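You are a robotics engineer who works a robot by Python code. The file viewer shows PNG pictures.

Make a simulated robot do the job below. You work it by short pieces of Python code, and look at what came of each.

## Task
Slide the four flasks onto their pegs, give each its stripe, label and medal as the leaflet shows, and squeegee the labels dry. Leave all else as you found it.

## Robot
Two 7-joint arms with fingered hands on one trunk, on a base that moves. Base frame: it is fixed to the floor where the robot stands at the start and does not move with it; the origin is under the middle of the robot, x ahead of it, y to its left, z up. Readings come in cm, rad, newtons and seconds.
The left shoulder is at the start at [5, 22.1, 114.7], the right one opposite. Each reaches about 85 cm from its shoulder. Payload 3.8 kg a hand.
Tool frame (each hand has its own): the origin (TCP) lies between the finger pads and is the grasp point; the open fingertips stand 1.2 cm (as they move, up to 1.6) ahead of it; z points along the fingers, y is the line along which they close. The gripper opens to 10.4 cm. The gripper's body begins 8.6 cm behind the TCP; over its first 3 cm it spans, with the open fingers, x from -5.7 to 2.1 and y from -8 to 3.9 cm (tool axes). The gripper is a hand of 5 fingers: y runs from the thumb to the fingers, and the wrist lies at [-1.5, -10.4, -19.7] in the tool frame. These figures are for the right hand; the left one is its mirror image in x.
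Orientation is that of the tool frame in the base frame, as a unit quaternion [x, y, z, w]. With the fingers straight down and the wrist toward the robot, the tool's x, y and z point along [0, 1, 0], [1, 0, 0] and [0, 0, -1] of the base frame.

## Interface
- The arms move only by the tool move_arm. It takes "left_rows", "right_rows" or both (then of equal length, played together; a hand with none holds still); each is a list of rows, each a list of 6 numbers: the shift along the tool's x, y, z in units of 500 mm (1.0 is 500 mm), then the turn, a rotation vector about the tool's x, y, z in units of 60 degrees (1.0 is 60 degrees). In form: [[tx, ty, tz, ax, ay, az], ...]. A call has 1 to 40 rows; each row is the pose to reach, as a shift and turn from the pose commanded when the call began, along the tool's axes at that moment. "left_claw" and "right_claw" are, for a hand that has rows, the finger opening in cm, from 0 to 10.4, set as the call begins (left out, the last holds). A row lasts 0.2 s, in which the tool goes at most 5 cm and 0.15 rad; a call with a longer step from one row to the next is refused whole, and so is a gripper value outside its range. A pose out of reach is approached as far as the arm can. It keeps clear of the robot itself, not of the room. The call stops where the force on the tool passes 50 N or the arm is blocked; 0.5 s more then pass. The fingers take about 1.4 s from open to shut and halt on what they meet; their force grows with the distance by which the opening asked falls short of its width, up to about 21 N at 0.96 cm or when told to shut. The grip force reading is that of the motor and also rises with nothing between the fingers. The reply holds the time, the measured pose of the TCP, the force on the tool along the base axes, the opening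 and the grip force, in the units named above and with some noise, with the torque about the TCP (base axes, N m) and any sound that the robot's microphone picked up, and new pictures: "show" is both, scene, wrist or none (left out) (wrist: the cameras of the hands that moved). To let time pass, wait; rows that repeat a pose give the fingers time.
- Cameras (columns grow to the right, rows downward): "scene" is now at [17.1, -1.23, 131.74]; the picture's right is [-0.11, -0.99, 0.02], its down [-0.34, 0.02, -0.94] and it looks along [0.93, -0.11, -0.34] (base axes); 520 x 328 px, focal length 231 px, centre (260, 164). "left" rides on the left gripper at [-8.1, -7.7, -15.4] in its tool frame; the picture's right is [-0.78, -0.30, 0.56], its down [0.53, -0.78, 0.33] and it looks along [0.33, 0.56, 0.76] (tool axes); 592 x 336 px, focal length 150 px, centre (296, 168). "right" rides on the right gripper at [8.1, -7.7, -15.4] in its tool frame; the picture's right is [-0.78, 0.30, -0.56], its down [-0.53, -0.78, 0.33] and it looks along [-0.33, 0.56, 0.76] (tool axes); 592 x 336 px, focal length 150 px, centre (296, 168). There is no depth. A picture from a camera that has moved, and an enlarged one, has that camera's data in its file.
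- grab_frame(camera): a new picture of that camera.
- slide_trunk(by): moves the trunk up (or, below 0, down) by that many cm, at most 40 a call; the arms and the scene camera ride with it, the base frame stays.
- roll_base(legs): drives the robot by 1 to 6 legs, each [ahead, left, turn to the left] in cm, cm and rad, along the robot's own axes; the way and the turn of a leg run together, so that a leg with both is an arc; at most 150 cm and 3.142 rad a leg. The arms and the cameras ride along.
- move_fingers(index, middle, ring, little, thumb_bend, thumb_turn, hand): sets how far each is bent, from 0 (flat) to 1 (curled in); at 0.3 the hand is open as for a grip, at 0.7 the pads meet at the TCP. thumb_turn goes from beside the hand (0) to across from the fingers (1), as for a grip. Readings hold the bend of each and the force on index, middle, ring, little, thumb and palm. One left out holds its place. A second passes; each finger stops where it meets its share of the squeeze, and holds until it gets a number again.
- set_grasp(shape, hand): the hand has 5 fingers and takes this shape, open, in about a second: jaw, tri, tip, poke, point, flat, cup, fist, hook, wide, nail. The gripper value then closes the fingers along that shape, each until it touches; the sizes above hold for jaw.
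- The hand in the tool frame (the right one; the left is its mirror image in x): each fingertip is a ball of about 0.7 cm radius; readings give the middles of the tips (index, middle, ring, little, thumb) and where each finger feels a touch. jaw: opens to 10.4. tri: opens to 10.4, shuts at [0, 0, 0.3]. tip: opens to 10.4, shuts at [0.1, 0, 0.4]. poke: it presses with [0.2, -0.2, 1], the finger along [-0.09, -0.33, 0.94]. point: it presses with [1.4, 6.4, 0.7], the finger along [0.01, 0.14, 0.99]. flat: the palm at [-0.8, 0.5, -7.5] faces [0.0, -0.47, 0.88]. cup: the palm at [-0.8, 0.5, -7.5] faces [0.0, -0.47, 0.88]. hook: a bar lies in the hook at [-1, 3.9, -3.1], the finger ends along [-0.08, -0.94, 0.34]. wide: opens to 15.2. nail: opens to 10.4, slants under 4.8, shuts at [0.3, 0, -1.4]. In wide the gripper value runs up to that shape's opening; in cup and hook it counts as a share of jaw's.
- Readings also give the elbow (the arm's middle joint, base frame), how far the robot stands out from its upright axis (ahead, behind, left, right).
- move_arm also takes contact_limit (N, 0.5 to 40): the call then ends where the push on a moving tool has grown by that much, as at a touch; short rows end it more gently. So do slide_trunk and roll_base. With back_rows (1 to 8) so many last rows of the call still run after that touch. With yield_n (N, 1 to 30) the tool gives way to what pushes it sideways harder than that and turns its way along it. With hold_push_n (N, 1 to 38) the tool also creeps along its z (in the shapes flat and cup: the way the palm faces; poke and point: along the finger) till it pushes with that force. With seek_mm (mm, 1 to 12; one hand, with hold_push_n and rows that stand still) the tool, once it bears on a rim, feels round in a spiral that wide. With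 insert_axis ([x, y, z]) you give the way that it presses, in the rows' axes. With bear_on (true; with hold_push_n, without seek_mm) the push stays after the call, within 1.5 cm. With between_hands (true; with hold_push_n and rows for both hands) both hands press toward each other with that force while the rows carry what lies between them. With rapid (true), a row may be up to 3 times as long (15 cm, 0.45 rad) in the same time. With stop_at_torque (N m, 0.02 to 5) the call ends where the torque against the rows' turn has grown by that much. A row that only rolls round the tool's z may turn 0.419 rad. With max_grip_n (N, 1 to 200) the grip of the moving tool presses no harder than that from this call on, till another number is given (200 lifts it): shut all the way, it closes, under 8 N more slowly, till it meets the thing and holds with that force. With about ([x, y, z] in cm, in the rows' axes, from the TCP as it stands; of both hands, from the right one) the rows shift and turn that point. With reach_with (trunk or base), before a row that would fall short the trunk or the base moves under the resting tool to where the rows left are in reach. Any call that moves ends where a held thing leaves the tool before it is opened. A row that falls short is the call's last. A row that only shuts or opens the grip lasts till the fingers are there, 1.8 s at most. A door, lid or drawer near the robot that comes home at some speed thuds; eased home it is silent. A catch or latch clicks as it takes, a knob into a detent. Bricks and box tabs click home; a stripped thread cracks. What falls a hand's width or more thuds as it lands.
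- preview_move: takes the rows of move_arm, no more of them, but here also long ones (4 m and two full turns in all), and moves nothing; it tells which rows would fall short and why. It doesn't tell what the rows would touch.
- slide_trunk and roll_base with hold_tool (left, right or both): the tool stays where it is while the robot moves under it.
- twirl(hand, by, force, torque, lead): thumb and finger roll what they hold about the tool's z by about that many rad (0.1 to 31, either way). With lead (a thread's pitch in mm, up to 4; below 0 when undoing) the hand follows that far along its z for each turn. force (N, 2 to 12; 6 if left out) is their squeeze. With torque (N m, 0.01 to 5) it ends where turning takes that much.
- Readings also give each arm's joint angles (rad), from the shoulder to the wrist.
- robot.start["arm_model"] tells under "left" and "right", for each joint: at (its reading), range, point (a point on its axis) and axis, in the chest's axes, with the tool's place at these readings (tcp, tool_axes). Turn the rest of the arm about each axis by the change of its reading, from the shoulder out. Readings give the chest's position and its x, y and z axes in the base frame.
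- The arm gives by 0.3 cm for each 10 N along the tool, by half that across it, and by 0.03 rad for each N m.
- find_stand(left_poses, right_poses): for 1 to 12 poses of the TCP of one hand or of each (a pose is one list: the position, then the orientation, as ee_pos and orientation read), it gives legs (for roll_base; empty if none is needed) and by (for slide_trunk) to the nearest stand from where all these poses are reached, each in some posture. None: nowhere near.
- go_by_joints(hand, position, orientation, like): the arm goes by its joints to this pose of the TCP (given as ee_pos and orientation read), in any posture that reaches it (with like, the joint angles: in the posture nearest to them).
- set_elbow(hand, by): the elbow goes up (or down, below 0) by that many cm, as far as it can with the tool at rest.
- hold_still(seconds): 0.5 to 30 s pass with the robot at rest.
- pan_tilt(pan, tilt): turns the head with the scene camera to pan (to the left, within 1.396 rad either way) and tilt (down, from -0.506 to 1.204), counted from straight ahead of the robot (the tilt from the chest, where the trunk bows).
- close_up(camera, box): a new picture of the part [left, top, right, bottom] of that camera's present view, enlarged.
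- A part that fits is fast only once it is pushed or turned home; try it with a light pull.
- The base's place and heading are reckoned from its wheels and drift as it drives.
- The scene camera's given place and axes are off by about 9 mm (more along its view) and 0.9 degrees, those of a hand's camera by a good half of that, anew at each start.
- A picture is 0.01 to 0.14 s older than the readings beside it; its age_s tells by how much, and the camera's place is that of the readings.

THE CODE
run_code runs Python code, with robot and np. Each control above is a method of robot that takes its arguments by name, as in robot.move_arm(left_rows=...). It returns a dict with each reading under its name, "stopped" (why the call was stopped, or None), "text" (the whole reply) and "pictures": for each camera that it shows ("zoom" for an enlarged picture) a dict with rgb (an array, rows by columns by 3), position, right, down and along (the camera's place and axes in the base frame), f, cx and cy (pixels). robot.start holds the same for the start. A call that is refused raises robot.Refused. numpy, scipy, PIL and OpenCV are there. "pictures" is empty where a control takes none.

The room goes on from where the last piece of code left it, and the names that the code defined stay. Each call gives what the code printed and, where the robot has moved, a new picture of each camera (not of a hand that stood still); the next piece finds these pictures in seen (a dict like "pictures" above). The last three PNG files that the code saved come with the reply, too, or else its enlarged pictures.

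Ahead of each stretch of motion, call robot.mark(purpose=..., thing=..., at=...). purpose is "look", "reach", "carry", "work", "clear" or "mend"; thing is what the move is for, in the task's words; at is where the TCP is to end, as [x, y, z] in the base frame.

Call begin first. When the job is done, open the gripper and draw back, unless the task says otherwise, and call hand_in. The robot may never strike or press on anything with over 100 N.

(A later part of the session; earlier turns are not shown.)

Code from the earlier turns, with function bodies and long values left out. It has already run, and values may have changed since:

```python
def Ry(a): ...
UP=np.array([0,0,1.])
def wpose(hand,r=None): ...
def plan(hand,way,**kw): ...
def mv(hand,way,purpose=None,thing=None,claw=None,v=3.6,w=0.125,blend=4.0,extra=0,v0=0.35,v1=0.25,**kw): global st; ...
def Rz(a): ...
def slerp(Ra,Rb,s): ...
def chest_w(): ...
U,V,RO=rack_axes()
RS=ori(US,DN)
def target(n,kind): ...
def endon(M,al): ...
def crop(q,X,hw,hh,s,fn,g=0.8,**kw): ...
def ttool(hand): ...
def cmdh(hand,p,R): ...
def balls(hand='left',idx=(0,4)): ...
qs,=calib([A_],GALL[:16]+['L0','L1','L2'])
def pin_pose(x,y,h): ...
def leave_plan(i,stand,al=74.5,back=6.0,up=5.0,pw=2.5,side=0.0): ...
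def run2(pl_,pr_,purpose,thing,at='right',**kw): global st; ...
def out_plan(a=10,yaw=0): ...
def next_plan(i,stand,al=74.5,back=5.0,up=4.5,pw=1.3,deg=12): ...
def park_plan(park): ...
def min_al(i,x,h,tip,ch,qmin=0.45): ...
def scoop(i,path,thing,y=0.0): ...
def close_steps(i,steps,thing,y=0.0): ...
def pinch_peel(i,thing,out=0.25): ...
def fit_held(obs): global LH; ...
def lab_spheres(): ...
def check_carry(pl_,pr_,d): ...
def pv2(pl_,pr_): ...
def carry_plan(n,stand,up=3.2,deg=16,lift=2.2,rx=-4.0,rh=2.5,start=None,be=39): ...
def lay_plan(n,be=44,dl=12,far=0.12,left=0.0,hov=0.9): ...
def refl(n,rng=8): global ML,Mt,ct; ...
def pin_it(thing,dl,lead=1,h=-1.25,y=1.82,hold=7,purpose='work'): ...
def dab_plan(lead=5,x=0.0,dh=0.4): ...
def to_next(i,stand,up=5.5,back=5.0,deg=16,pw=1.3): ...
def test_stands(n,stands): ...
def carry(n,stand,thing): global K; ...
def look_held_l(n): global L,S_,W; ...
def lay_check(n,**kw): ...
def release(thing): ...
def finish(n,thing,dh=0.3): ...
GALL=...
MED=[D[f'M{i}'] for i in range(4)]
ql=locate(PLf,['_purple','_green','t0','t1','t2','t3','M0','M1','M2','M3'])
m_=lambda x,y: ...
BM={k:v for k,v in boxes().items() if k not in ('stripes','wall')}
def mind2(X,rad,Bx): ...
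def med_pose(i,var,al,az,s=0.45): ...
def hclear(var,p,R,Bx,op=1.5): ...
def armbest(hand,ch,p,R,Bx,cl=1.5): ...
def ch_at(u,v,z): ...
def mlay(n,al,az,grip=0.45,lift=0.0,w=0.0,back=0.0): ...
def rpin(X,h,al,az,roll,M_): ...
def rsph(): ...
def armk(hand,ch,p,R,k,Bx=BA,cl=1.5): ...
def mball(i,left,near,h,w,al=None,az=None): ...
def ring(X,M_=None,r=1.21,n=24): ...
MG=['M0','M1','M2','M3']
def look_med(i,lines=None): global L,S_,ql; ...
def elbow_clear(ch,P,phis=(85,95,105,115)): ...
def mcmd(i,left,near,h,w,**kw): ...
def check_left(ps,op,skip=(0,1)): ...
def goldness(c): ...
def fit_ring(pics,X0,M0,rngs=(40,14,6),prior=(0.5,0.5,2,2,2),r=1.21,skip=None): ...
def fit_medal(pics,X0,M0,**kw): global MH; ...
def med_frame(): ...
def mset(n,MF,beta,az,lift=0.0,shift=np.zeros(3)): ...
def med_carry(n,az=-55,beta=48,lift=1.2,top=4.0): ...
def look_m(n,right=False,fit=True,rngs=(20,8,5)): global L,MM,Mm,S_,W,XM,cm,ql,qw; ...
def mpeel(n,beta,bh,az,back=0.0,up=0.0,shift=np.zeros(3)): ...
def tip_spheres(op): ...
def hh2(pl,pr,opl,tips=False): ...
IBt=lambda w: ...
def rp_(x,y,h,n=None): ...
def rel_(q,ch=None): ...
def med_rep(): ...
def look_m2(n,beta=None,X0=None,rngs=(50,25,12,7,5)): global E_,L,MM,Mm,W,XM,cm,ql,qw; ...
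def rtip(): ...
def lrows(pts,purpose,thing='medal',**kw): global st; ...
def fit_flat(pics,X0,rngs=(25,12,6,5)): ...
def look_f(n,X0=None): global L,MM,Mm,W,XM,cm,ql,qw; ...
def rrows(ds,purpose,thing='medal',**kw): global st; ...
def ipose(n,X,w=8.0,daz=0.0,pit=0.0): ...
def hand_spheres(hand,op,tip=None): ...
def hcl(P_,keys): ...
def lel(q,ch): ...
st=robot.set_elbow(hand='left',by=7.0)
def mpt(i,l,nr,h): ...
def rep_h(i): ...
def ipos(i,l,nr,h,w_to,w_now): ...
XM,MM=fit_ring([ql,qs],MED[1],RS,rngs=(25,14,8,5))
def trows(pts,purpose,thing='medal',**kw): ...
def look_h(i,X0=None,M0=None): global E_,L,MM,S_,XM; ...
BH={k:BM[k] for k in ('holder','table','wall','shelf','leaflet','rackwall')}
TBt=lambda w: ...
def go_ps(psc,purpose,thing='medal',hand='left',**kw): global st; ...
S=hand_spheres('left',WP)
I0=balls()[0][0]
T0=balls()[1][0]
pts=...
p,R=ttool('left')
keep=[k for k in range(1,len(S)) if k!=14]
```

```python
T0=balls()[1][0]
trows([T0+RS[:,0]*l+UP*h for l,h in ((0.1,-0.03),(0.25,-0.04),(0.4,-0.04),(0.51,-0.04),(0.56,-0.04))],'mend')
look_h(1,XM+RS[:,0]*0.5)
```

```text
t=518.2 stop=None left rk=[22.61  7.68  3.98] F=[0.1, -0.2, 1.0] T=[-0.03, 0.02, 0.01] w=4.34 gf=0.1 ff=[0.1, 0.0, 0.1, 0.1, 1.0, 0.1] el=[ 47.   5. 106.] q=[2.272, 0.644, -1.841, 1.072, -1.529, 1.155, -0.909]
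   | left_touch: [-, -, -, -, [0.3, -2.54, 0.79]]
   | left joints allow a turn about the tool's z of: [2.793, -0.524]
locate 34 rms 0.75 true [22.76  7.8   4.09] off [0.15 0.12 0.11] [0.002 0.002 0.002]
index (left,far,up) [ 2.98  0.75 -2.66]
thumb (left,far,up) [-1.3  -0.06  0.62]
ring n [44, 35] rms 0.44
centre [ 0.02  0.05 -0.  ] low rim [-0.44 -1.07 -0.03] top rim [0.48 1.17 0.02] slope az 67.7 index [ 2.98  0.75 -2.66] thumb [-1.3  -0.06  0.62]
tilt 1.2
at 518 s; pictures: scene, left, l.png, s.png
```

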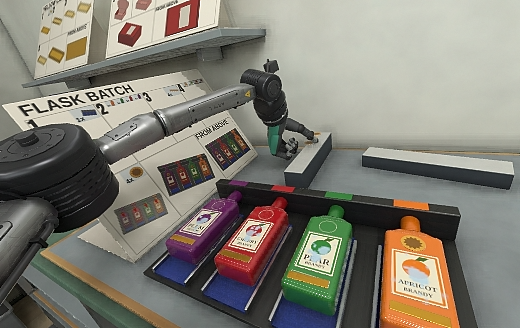

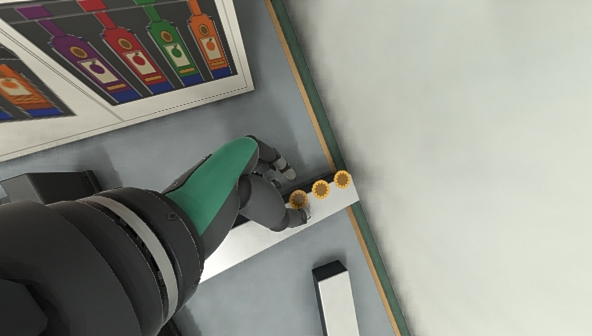

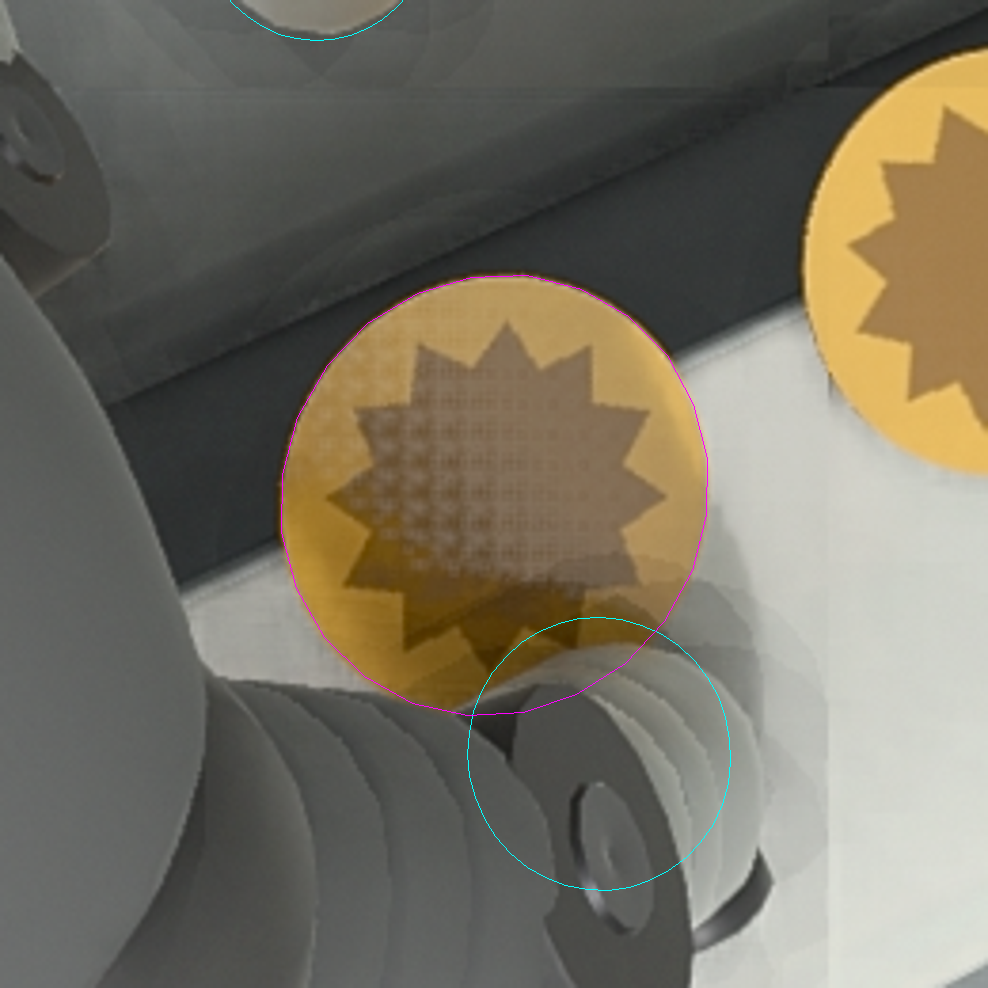

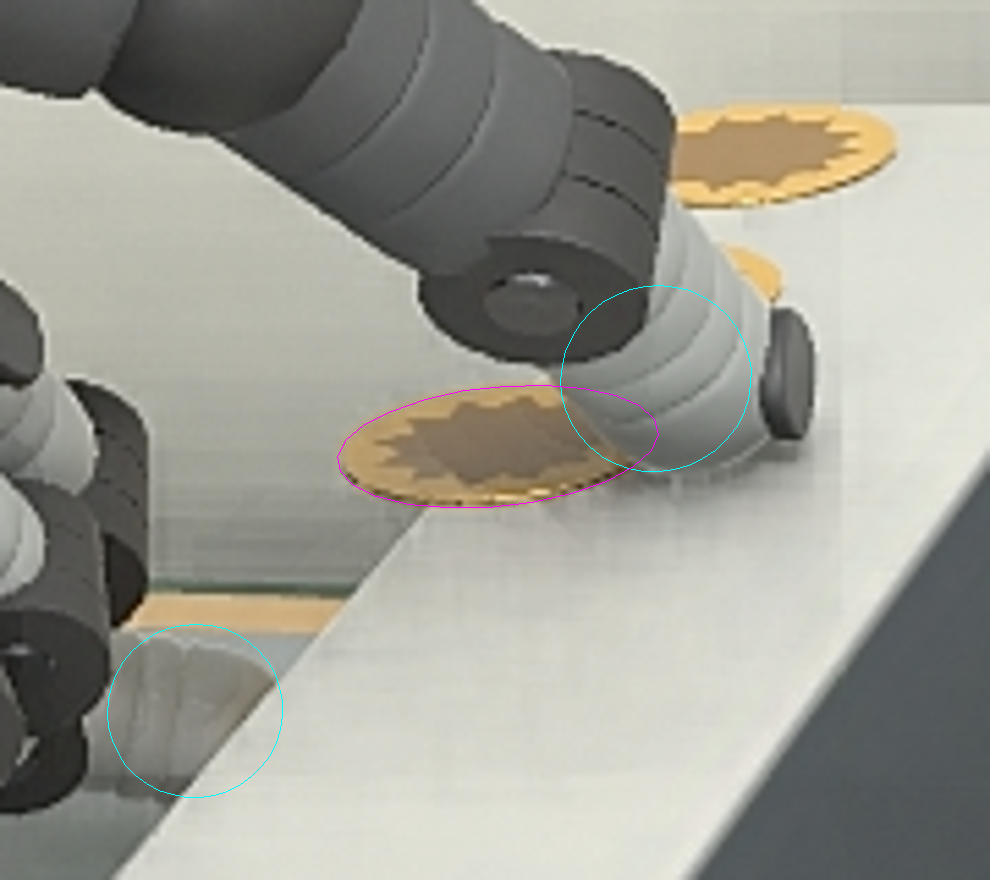

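```python
MED[1]=MED[1].copy()
Pk,RPK=mball(1,1.03,0.12,-0.72,0.5); WP=st['left_grip_width']
p,R=ttool('left'); I_s=p+UP*0.6+R@IBt(WP); I_e=Pk+RPK@IBt(WP)
ps=[(p+UP*0.4-RS[:,0]*0.1,R)]
for s in (0.05,0.2,0.38,0.56,0.74,0.9,0.98,1.0):
    R_=slerp(R,RPK,s); ps.append((I_s+(I_e-I_s)*s+UP*0.2*np.sin(np.pi*s)-R_@IBt(WP),R_))
S=hand_spheres('left',WP); BH['M1']=(RS,XM,np.array([1.21,1.21,0.05]))
print([mind2(a+S[:,:3]@b.T,S[:,3],BH) for a,b in ps])
psc=[cmdh('left',a,b) for a,b in ps]; o,a,e=check_left(psc,WP)
if a>2.5 and e<0.1 and o>0.1:
    go_ps(psc,'reach'); look_h(1)
    p,R=ttool('left'); print('index when shut to 0.5',(((p+R@IBt(0.5)-MED[1])@RS)*[1,1,-1]).round(2),'thumb',(((p+R@TBt(0.5)-MED[1])@RS)*[1,1,-1]).round(2))
```

```text
[(0.3, 'M1', 14), (0.6, 'M1', 14), (0.9, 'M1', 14), (1.0, 'M1', 6), (0.8, 'holder', 12), (0.6, 'holder', 12), (0.6, 'holder', 12), (0.7, 'holder', 12), (0.6, 'holder', 11)]
hand (0.2, 'holder', 12, 0) [-0.1 -2.8  0.3] arm (3.9, 'leaflet', 2) margins [0.69 0.82 0.73 0.47 1.34 0.52 2.09] err 0.0 end q [ 2.18  0.42 -1.69  0.51 -1.18  1.49 -0.74]
t=520.3 stop=None left rk=[22.44  7.65  4.98] F=[0.3, -0.1, -0.5] T=[-0.05, 0.01, -0.01] w=4.32 gf=0.1 ff=[0.0, 0.0, 0.0, 0.0, 0.0, 0.0] el=[ 50.  -1. 105.] q=[2.182, 0.415, -1.681, 0.489, -1.19, 1.494, -0.752]
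   | left joints allow a turn about the tool's z of: [3.491, 0.0]
locate 31 rms 0.51 true [22.54  7.73  4.85] off [ 0.1   0.08 -0.13] [ 0.001  0.002 -0.002]
index (left,far,up) [ 1.81 -0.75 -2.52]
thumb (left,far,up) [-0.25  1.15  2.17]
ring n [48, 48] rms 0.34
centre [ 0.17  0.07 -0.02] low rim [ 1.3  -0.36 -0.14] top rim [-0.96  0.49  0.09] slope az 159.3 index [ 1.81 -0.75 -2.52] thumb [-0.25  1.15  2.17]
tilt 5.3
index when shut to 0.5 [ 1.11 -0.12 -0.91] thumb [0.55 0.51 0.48]
at 520 s; pictures: scene, left, l.png, s.png
```

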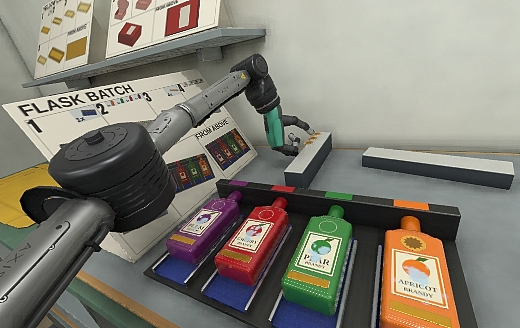

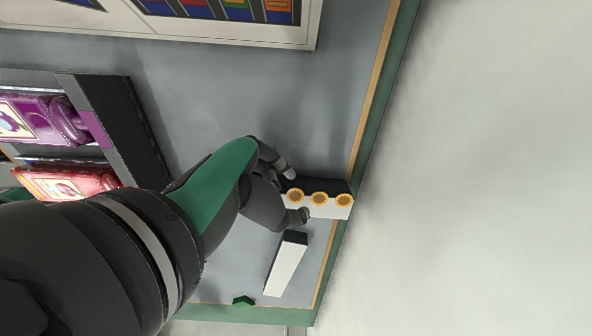

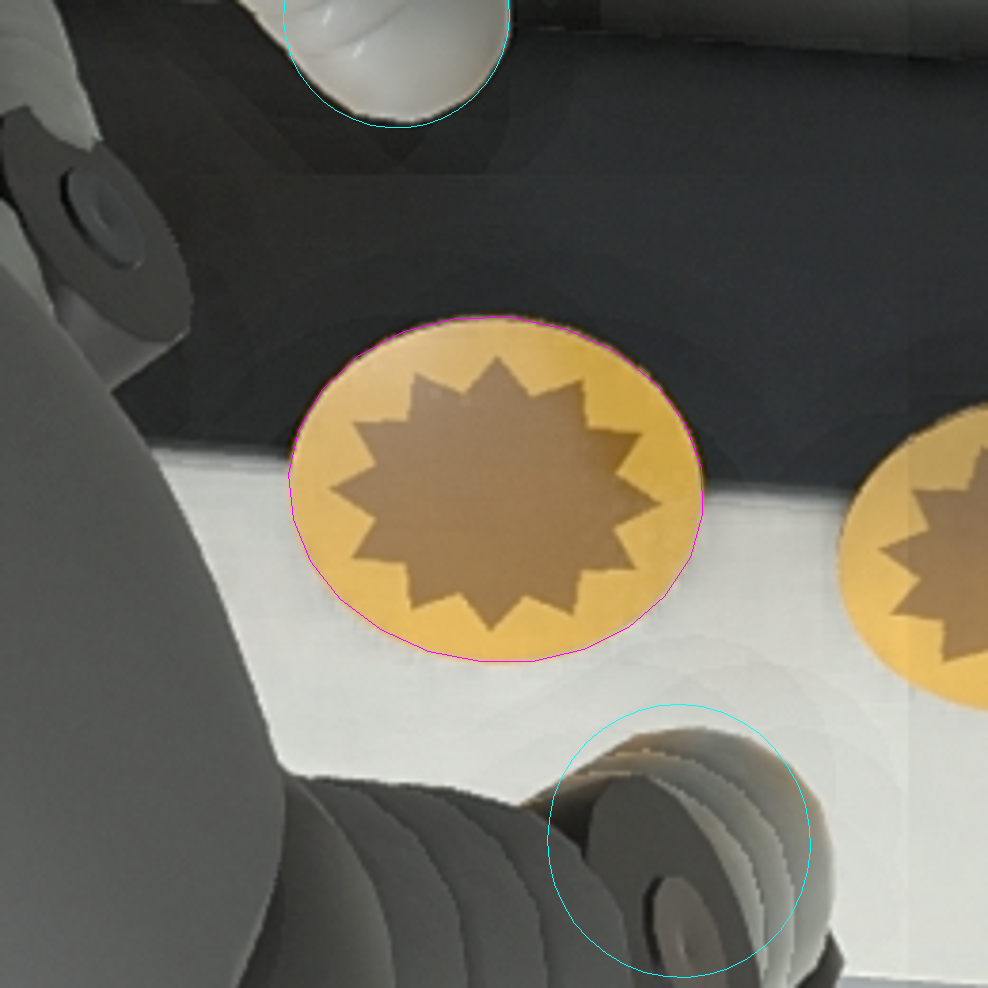

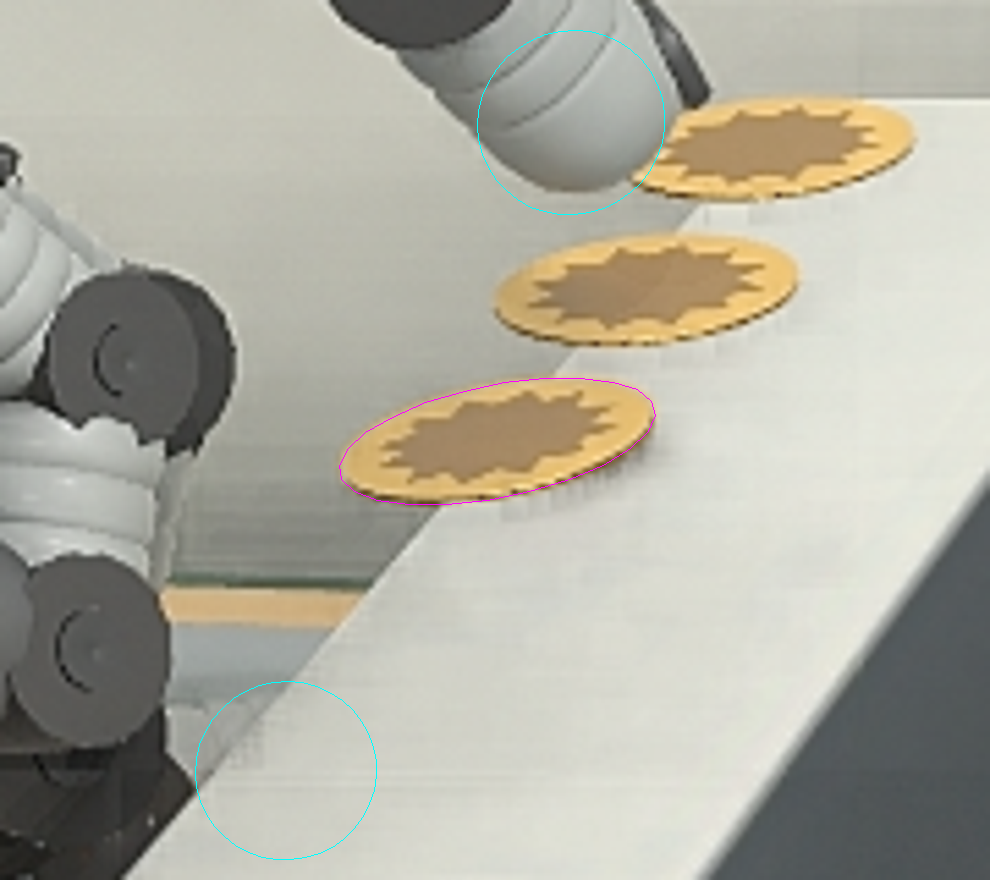

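```python
p,R=wpose('left'); d=UP*0.3-RS[:,0]*0.05
go_ps([(p+d,R),(p+d,R)],'reach',left_claw=1.3)
p,R=wpose('left'); go_ps([(p,R)]*3,'reach',left_claw=0.0,max_grip_n=4)
print(st['left_fingertips'][0],st['left_fingertips'][4])
look_h(1)
```

```text
t=521.3 stop=None left rk=[22.41  7.63  5.32] F=[0.0, -0.7, 0.7] T=[-0.05, -0.03, -0.01] w=2.03 gf=11.3 ff=[0.1, 0.0, 0.0, 0.0, 0.1, 0.1] el=[ 50.  -1. 105.] q=[2.187, 0.412, -1.681, 0.487, -1.19, 1.499, -0.752]
   | left joints allow a turn about the tool's z of: [3.491, 0.0]
t=523.1 stop=None left rk=[22.4   7.76  5.39] F=[0.2, 2.0, 1.0] T=[-0.03, -0.02, -0.01] w=0.0 gf=2.9 ff=[4.3, 0.1, 0.0, 0.0, 4.2, 0.0] el=[ 50.  -1. 105.] q=[2.187, 0.414, -1.681, 0.487, -1.19, 1.499, -0.752]
   | left_mean force: [-0.24, 0.85, 0.28]
   | left_touch: [[-0.07, 0.14, 0.46], -, -, -, [-0.02, -0.15, 0.51]]
   | right_mean force: [0.17, 0.08, -0.13]
   | left joints allow a turn about the tool's z of: [3.491, 0.0]
[-0.26, 0.31, 0.39] [0.02, -0.77, 0.35]
locate 27 rms 0.3 true [22.47  7.79  5.26] off [ 0.07  0.02 -0.13] [ 0.001  0.001 -0.   ]
index (left,far,up) [1.08 0.24 0.11]
thumb (left,far,up) [0.58 0.39 0.78]
ring n [13, 47] rms 0.8
centre [-0.02  0.2   0.14] low rim [-0.54  1.26 -0.11] top rim [ 0.5  -0.87  0.38] slope az -64.0 index [1.08 0.24 0.11] thumb [0.58 0.39 0.78]
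tilt 11.7
at 523 s; pictures: scene, left, l.png, s.png
```

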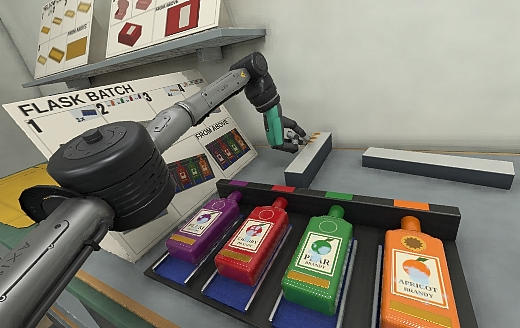

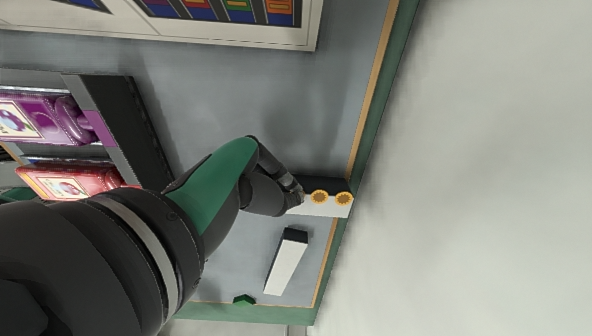

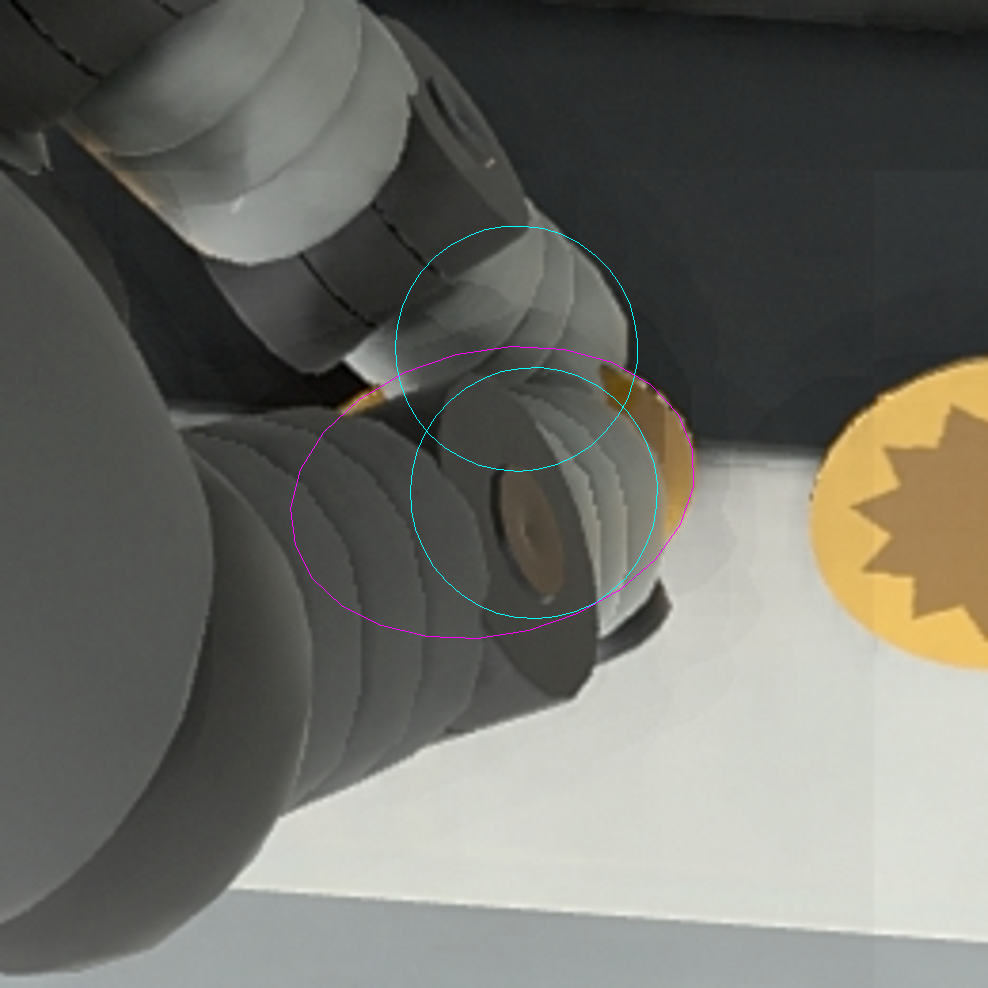

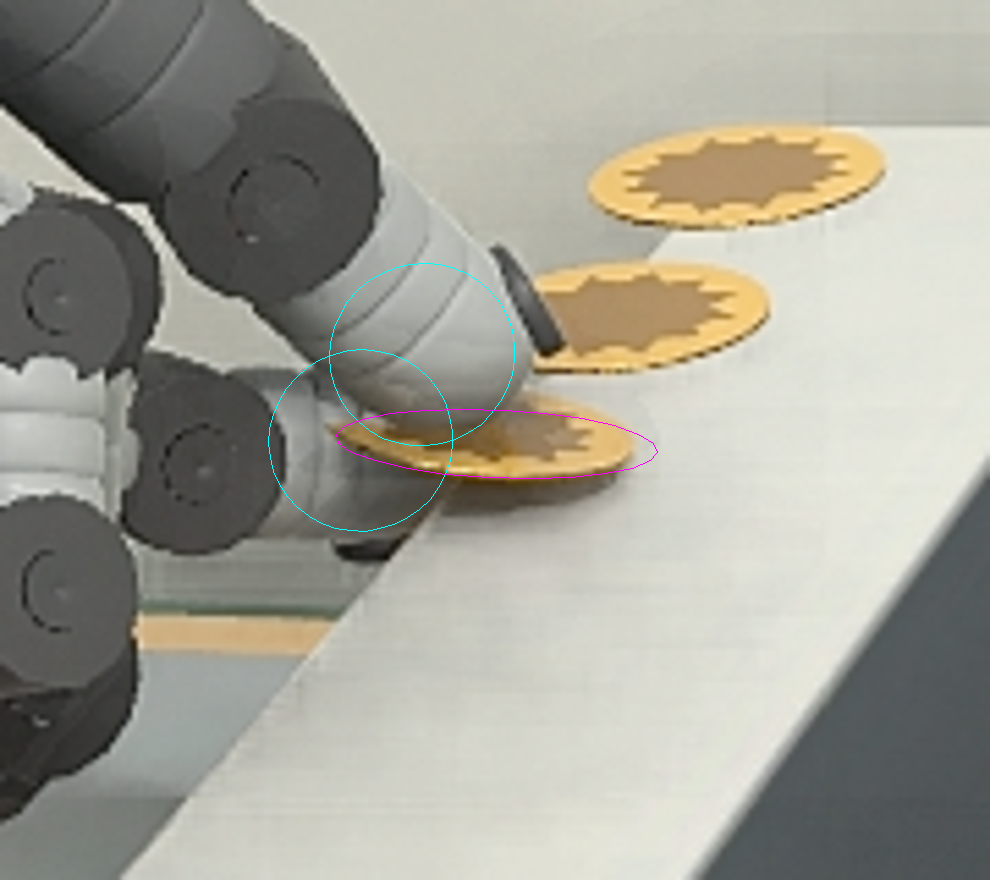

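```python
p,R=wpose('left')
go_ps([(p+UP*h+RS[:,0]*l,R) for l,h in ((0.08,0.2),(0.15,0.55),(0.2,1.0),(0.22,1.4),(0.22,1.6))],'carry')
print(st['left_fingertips'][0],st['left_fingertips'][4])
look_med(1)
p,R=ttool('left'); M0=R@np.array([[1,0,0],[0,0,1],[0,-1,0.]]); print(M0[:,2]@UP)
XM,MM=fit_medal([ql,qs],p+R@np.array([0.5,-0.1,0.7]),M0,rngs=(40,25,14,8,5))
LN=[ring(XM,MM)]; L=crop(ql,XM,130,130,3.8,'l.png',lines=LN); S_=crop(qs,XM,90,80,5.5,'s.png',lines=LN)
```

```text
t=524.6 stop=None left rk=[22.38  7.99  6.86] F=[-0.3, 0.1, -0.1] T=[-0.02, 0.05, 0.01] w=0.0 gf=3.0 ff=[3.1, 0.1, 0.1, 0.0, 3.1, 0.0] el=[ 51.  -3. 106.] q=[2.203, 0.349, -1.674, 0.363, -1.189, 1.545, -0.799]
   | left_touch: [[-0.15, -0.15, 0.38], -, -, -, [-0.16, -0.09, 0.37]]
   | left joints allow a turn about the tool's z of: [3.491, 0.0]
[-0.26, 0.31, 0.39] [0.03, -0.72, 0.27]
locate 33 rms 0.19 true [22.54  7.83  6.77] off [ 0.16 -0.16 -0.09] [ 0.    -0.001  0.   ]
index (left,far,up) [1.12 0.31 1.63]
thumb (left,far,up) [0.68 0.39 2.29]
-0.8582129701509665
ring n [14, 39] rms 1.1
centre in tool [ 0.63 -0.06  1.2 ] normal in tool [-0.167  0.969  0.18 ] tilt 22.5 ball in medal frame [-0.82  0.93  0.08]
at 525 s; pictures: scene, left, l.png, s.png
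```

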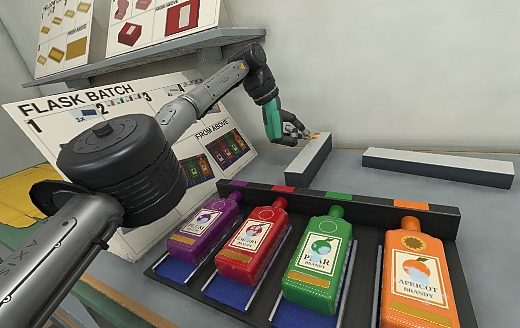

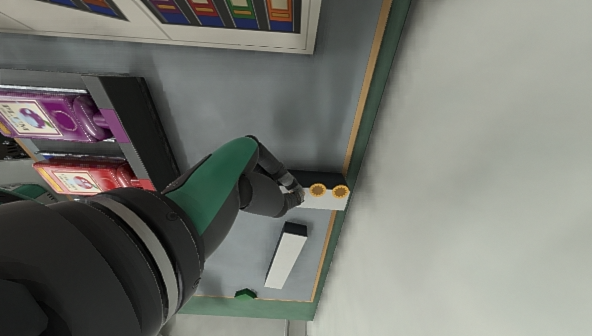

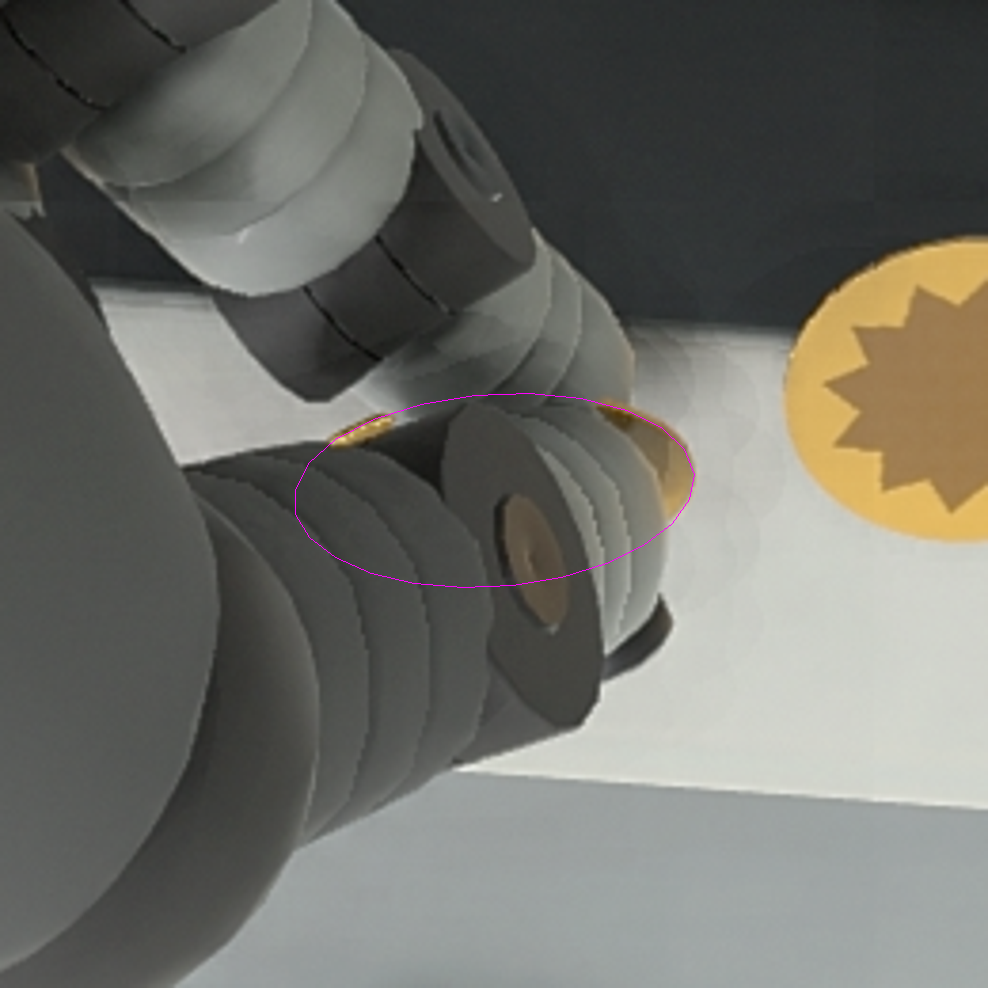

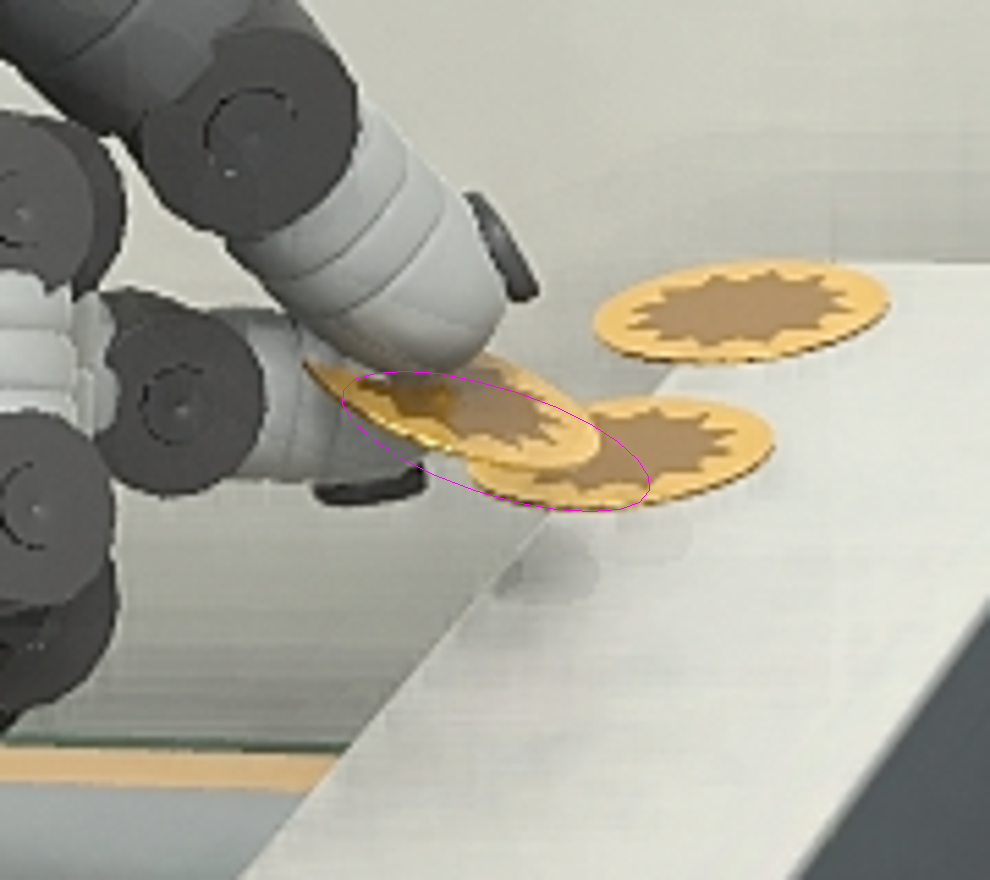

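```python
XM,MM=fit_medal([ql,qs],XM-qs['right']*0.33-qs['down']*0.24,MM,rngs=(6,5,4,3))
LN=[ring(XM,MM)]; L=crop(ql,XM,130,130,3.8,'l.png',lines=LN); S_=crop(qs,XM,90,80,5.5,'s.png',lines=LN)
```

```text
ring n [15, 36] rms 0.72
centre in tool [ 0.6  -0.06  1.16] normal in tool [-0.172  0.971  0.166] tilt 23.3 ball in medal frame [-0.8   0.89  0.09]
at 525 s; pictures: l.png, s.png
```

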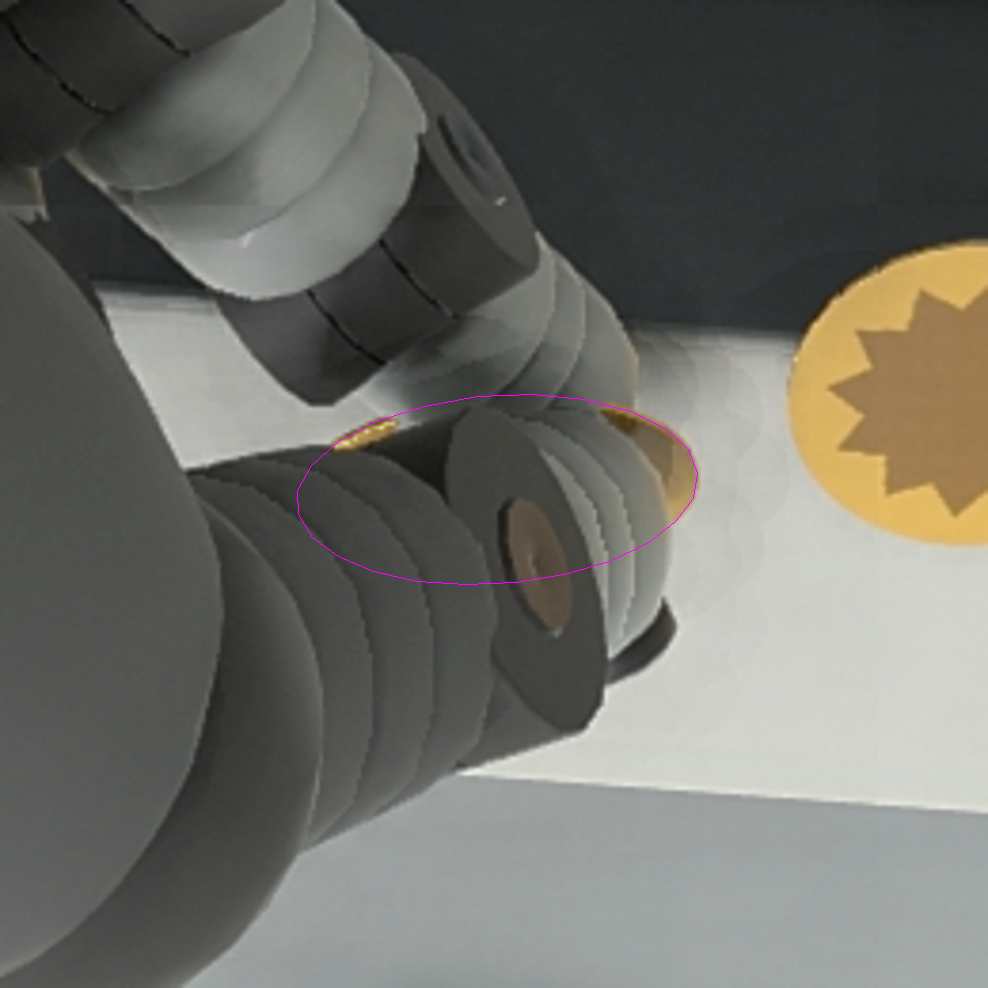

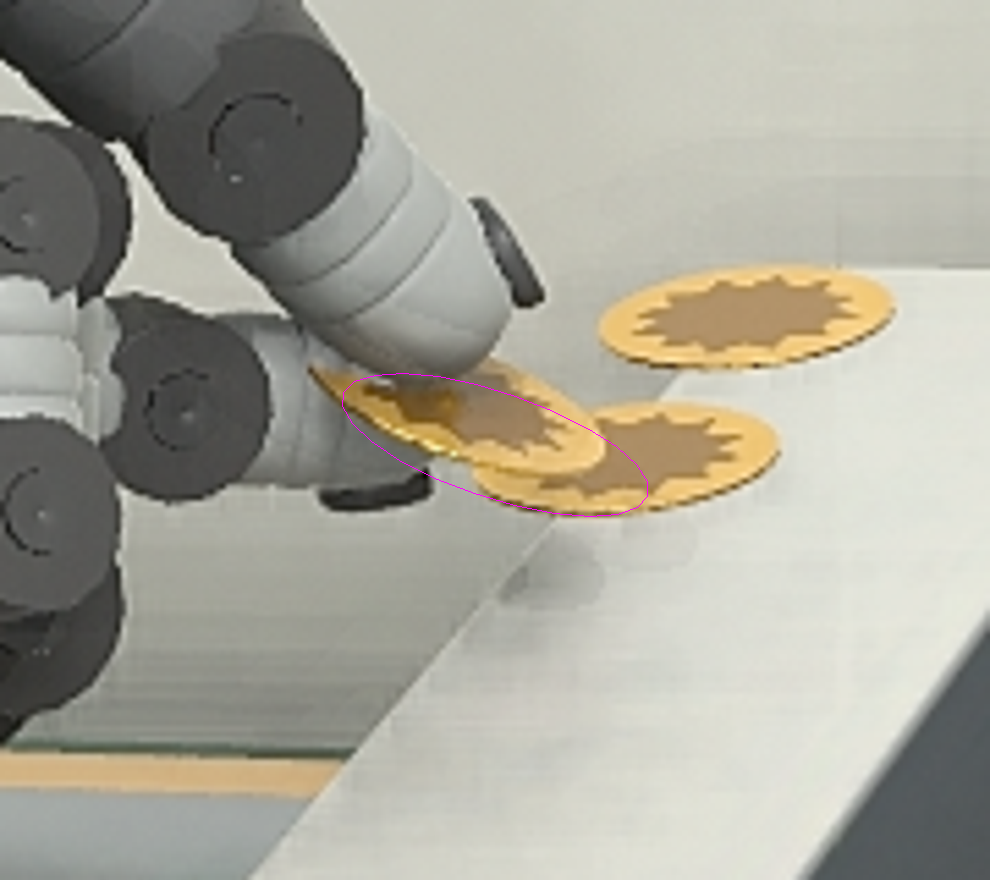

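```python
MG.remove('M1'); GALL.remove('M1')
def rplace(n,th,psi,az):
    "tool y is the medal's normal, tilted th; the down-slope way lies psi from tool z toward tool x"
    F=Rz(np.radians(az))@target(n,'m')[0]; return endon(F,th)@Ry(np.radians(-psi))
ch=chest_w(); n='green'; M_,c=target(n,'m')
print((rplace(n,50,30,-55)@np.array([0.5,0,0.866])@(Rz(np.radians(-55))@M_)).round(2))
for az in (-40,-55,-70):
  F_=(Rz(np.radians(az))@M_)[:,0]
  for psi in (10,20,30,40):
    o=[]
    for th,w,h in ((52,0,1.5),(52,1.8,0.9),(70,1.8,0.9),(88,1.8,0.9)):
        R_=rplace(n,th,psi,az); p_=c+F_*0.6+UP*h-R_@IBt(w); S=hand_spheres('left',w); keep=[k for k in range(2,len(S)) if k!=14]; X=p_+S[:,:3]@R_.T
        o.append((mind2(X[keep],S[keep,3],BM)[0],armk('left',ch,p_,R_,1,Bx=BM)[:2]))
    print(az,psi,o)
```

```text
[-0.64 -0.    0.77]
-40 10 [(1.6, (0.4, 105)), (1.4, (0.41, 105)), (2.2, (0.36, 115)), (2.1, (0.26, 130))]
-40 20 [(1.2, (0.47, 95)), (1.1, (0.46, 95)), (2.0, (0.39, 110)), (2.1, (0.27, 125))]
-40 30 [(0.4, (0.4, 80)), (0.3, (0.39, 80)), (1.1, (0.26, 100)), (1.7, (0.14, 125))]
-40 40 [(-0.5, (0.27, 80)), (-0.2, (0.26, 100)), (0.2, (0.13, 100)), (0.8, (0.03, 100))]
-55 10 [(1.4, (0.42, 105)), (1.3, (0.42, 105)), (2.1, (0.41, 110)), (2.1, (0.33, 120))]
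-55 20 [(1.2, (0.5, 95)), (1.1, (0.49, 95)), (1.9, (0.4, 100)), (2.1, (0.22, 120))]
-55 30 [(0.4, (0.5, 85)), (0.3, (0.47, 85)), (1.1, (0.28, 80)), (1.7, (0.11, 100))]
-55 40 [(-0.5, (0.37, 80)), (-0.6, (0.35, 80)), (0.0, (0.17, 95)), (0.6, (0.01, 85))]
-70 10 [(1.3, (0.43, 105)), (1.2, (0.43, 105)), (2.1, (0.46, 105)), (2.1, (0.29, 100))]
-70 20 [(1.1, (0.49, 95)), (1.0, (0.49, 95)), (1.8, (0.44, 95)), (2.1, (0.2, 100))]
-70 30 [(0.4, (0.61, 90)), (0.3, (0.58, 90)), (1.1, (0.35, 80)), (1.7, (0.13, 90))]
-70 40 [(-0.5, (0.5, 80)), (-0.6, (0.47, 80)), (0.0, (0.26, 85)), (0.6, (0.06, 100))]
at 525 s; pictures: none, as the robot has not moved
```

```python
AZM=-55; PSI=20; PIN=np.array([-0.1,-0.1,0.38])
def hover_pose(n,th=52,x=0.26,y=-0.55,h=2.2):
    M_,c=target(n,'m'); F_=(Rz(np.radians(AZM))@M_)[:,0]; R_=rplace(n,th,PSI,AZM)
    return cmdh('left',c+F_*x+np.cross(UP,F_)*y+UP*h-R_@PIN,R_)
def carry_way(n):
    p,R=wpose('left'); H=hover_pose(n)
    return [(p+UP*0.7+RS[:,0]*0.2-U*1.5,R,1.2),(p+UP*2.2-U*8-V*0.5,slerp(R,H[1],0.15),3.5),(H[0]+UP*3.2+U*2.5+V*0.8,slerp(R,H[1],0.92),2.5),H]
way=carry_way('green'); ps,_=plan('left',way,v=2.6,w=0.125); print(len(ps)); o,a,e=check_left(ps,0,skip=())
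if o>0.8 and a>2.5 and e<0.1:
    mv('left',way,'carry','medal',v=2.6)
    look_m('green',right=True,fit=False)
```

```text
16
hand (1.0, 'green', 0, 15) [-0.1  0.7  0.4] arm (2.6, 'leaflet', 2) margins [0.59 0.87 0.89 0.54 1.62 0.41 1.63] err 0.0 end q [ 2.35  0.97 -1.57  1.88 -1.24  1.55 -1.37]
t=528.2 stop=None left rk=[-5.67 -4.63  6.96] F=[0.0, 0.0, 0.0] T=[0.0, 0.0, -0.02] w=0.0 gf=3.1 ff=[4.6, 0.0, 0.0, 0.0, 4.6, 0.0] el=[ 40.  12. 107.] q=[2.403, 0.965, -1.627, 1.873, -1.206, 1.529, -1.381]
   | left_touch: [[-0.05, -0.22, 0.29], -, -, -, [-0.08, -0.34, 0.43]]
   | left joints allow a turn about the tool's z of: [1.396, -1.571]
   rows 16 err [-0.1  -0.19  0.13] [-0.008 -0.    -0.001]
locate 111 rms 0.54 true [-5.38 -4.64  6.94] off [ 0.29 -0.01 -0.01] [ 0.003 -0.002 -0.004]
locate 100 rms 0.62 true [-12.03 -32.56  11.83] off [-0.08  0.2  -0.1 ] [ 0.001  0.    -0.004]
index (left,far,up) [-0.31  0.58  2.64]
thumb (left,far,up) [-0.65  0.04  2.89]
at 528 s; pictures: scene, left, l.png, s.png, w.png
```

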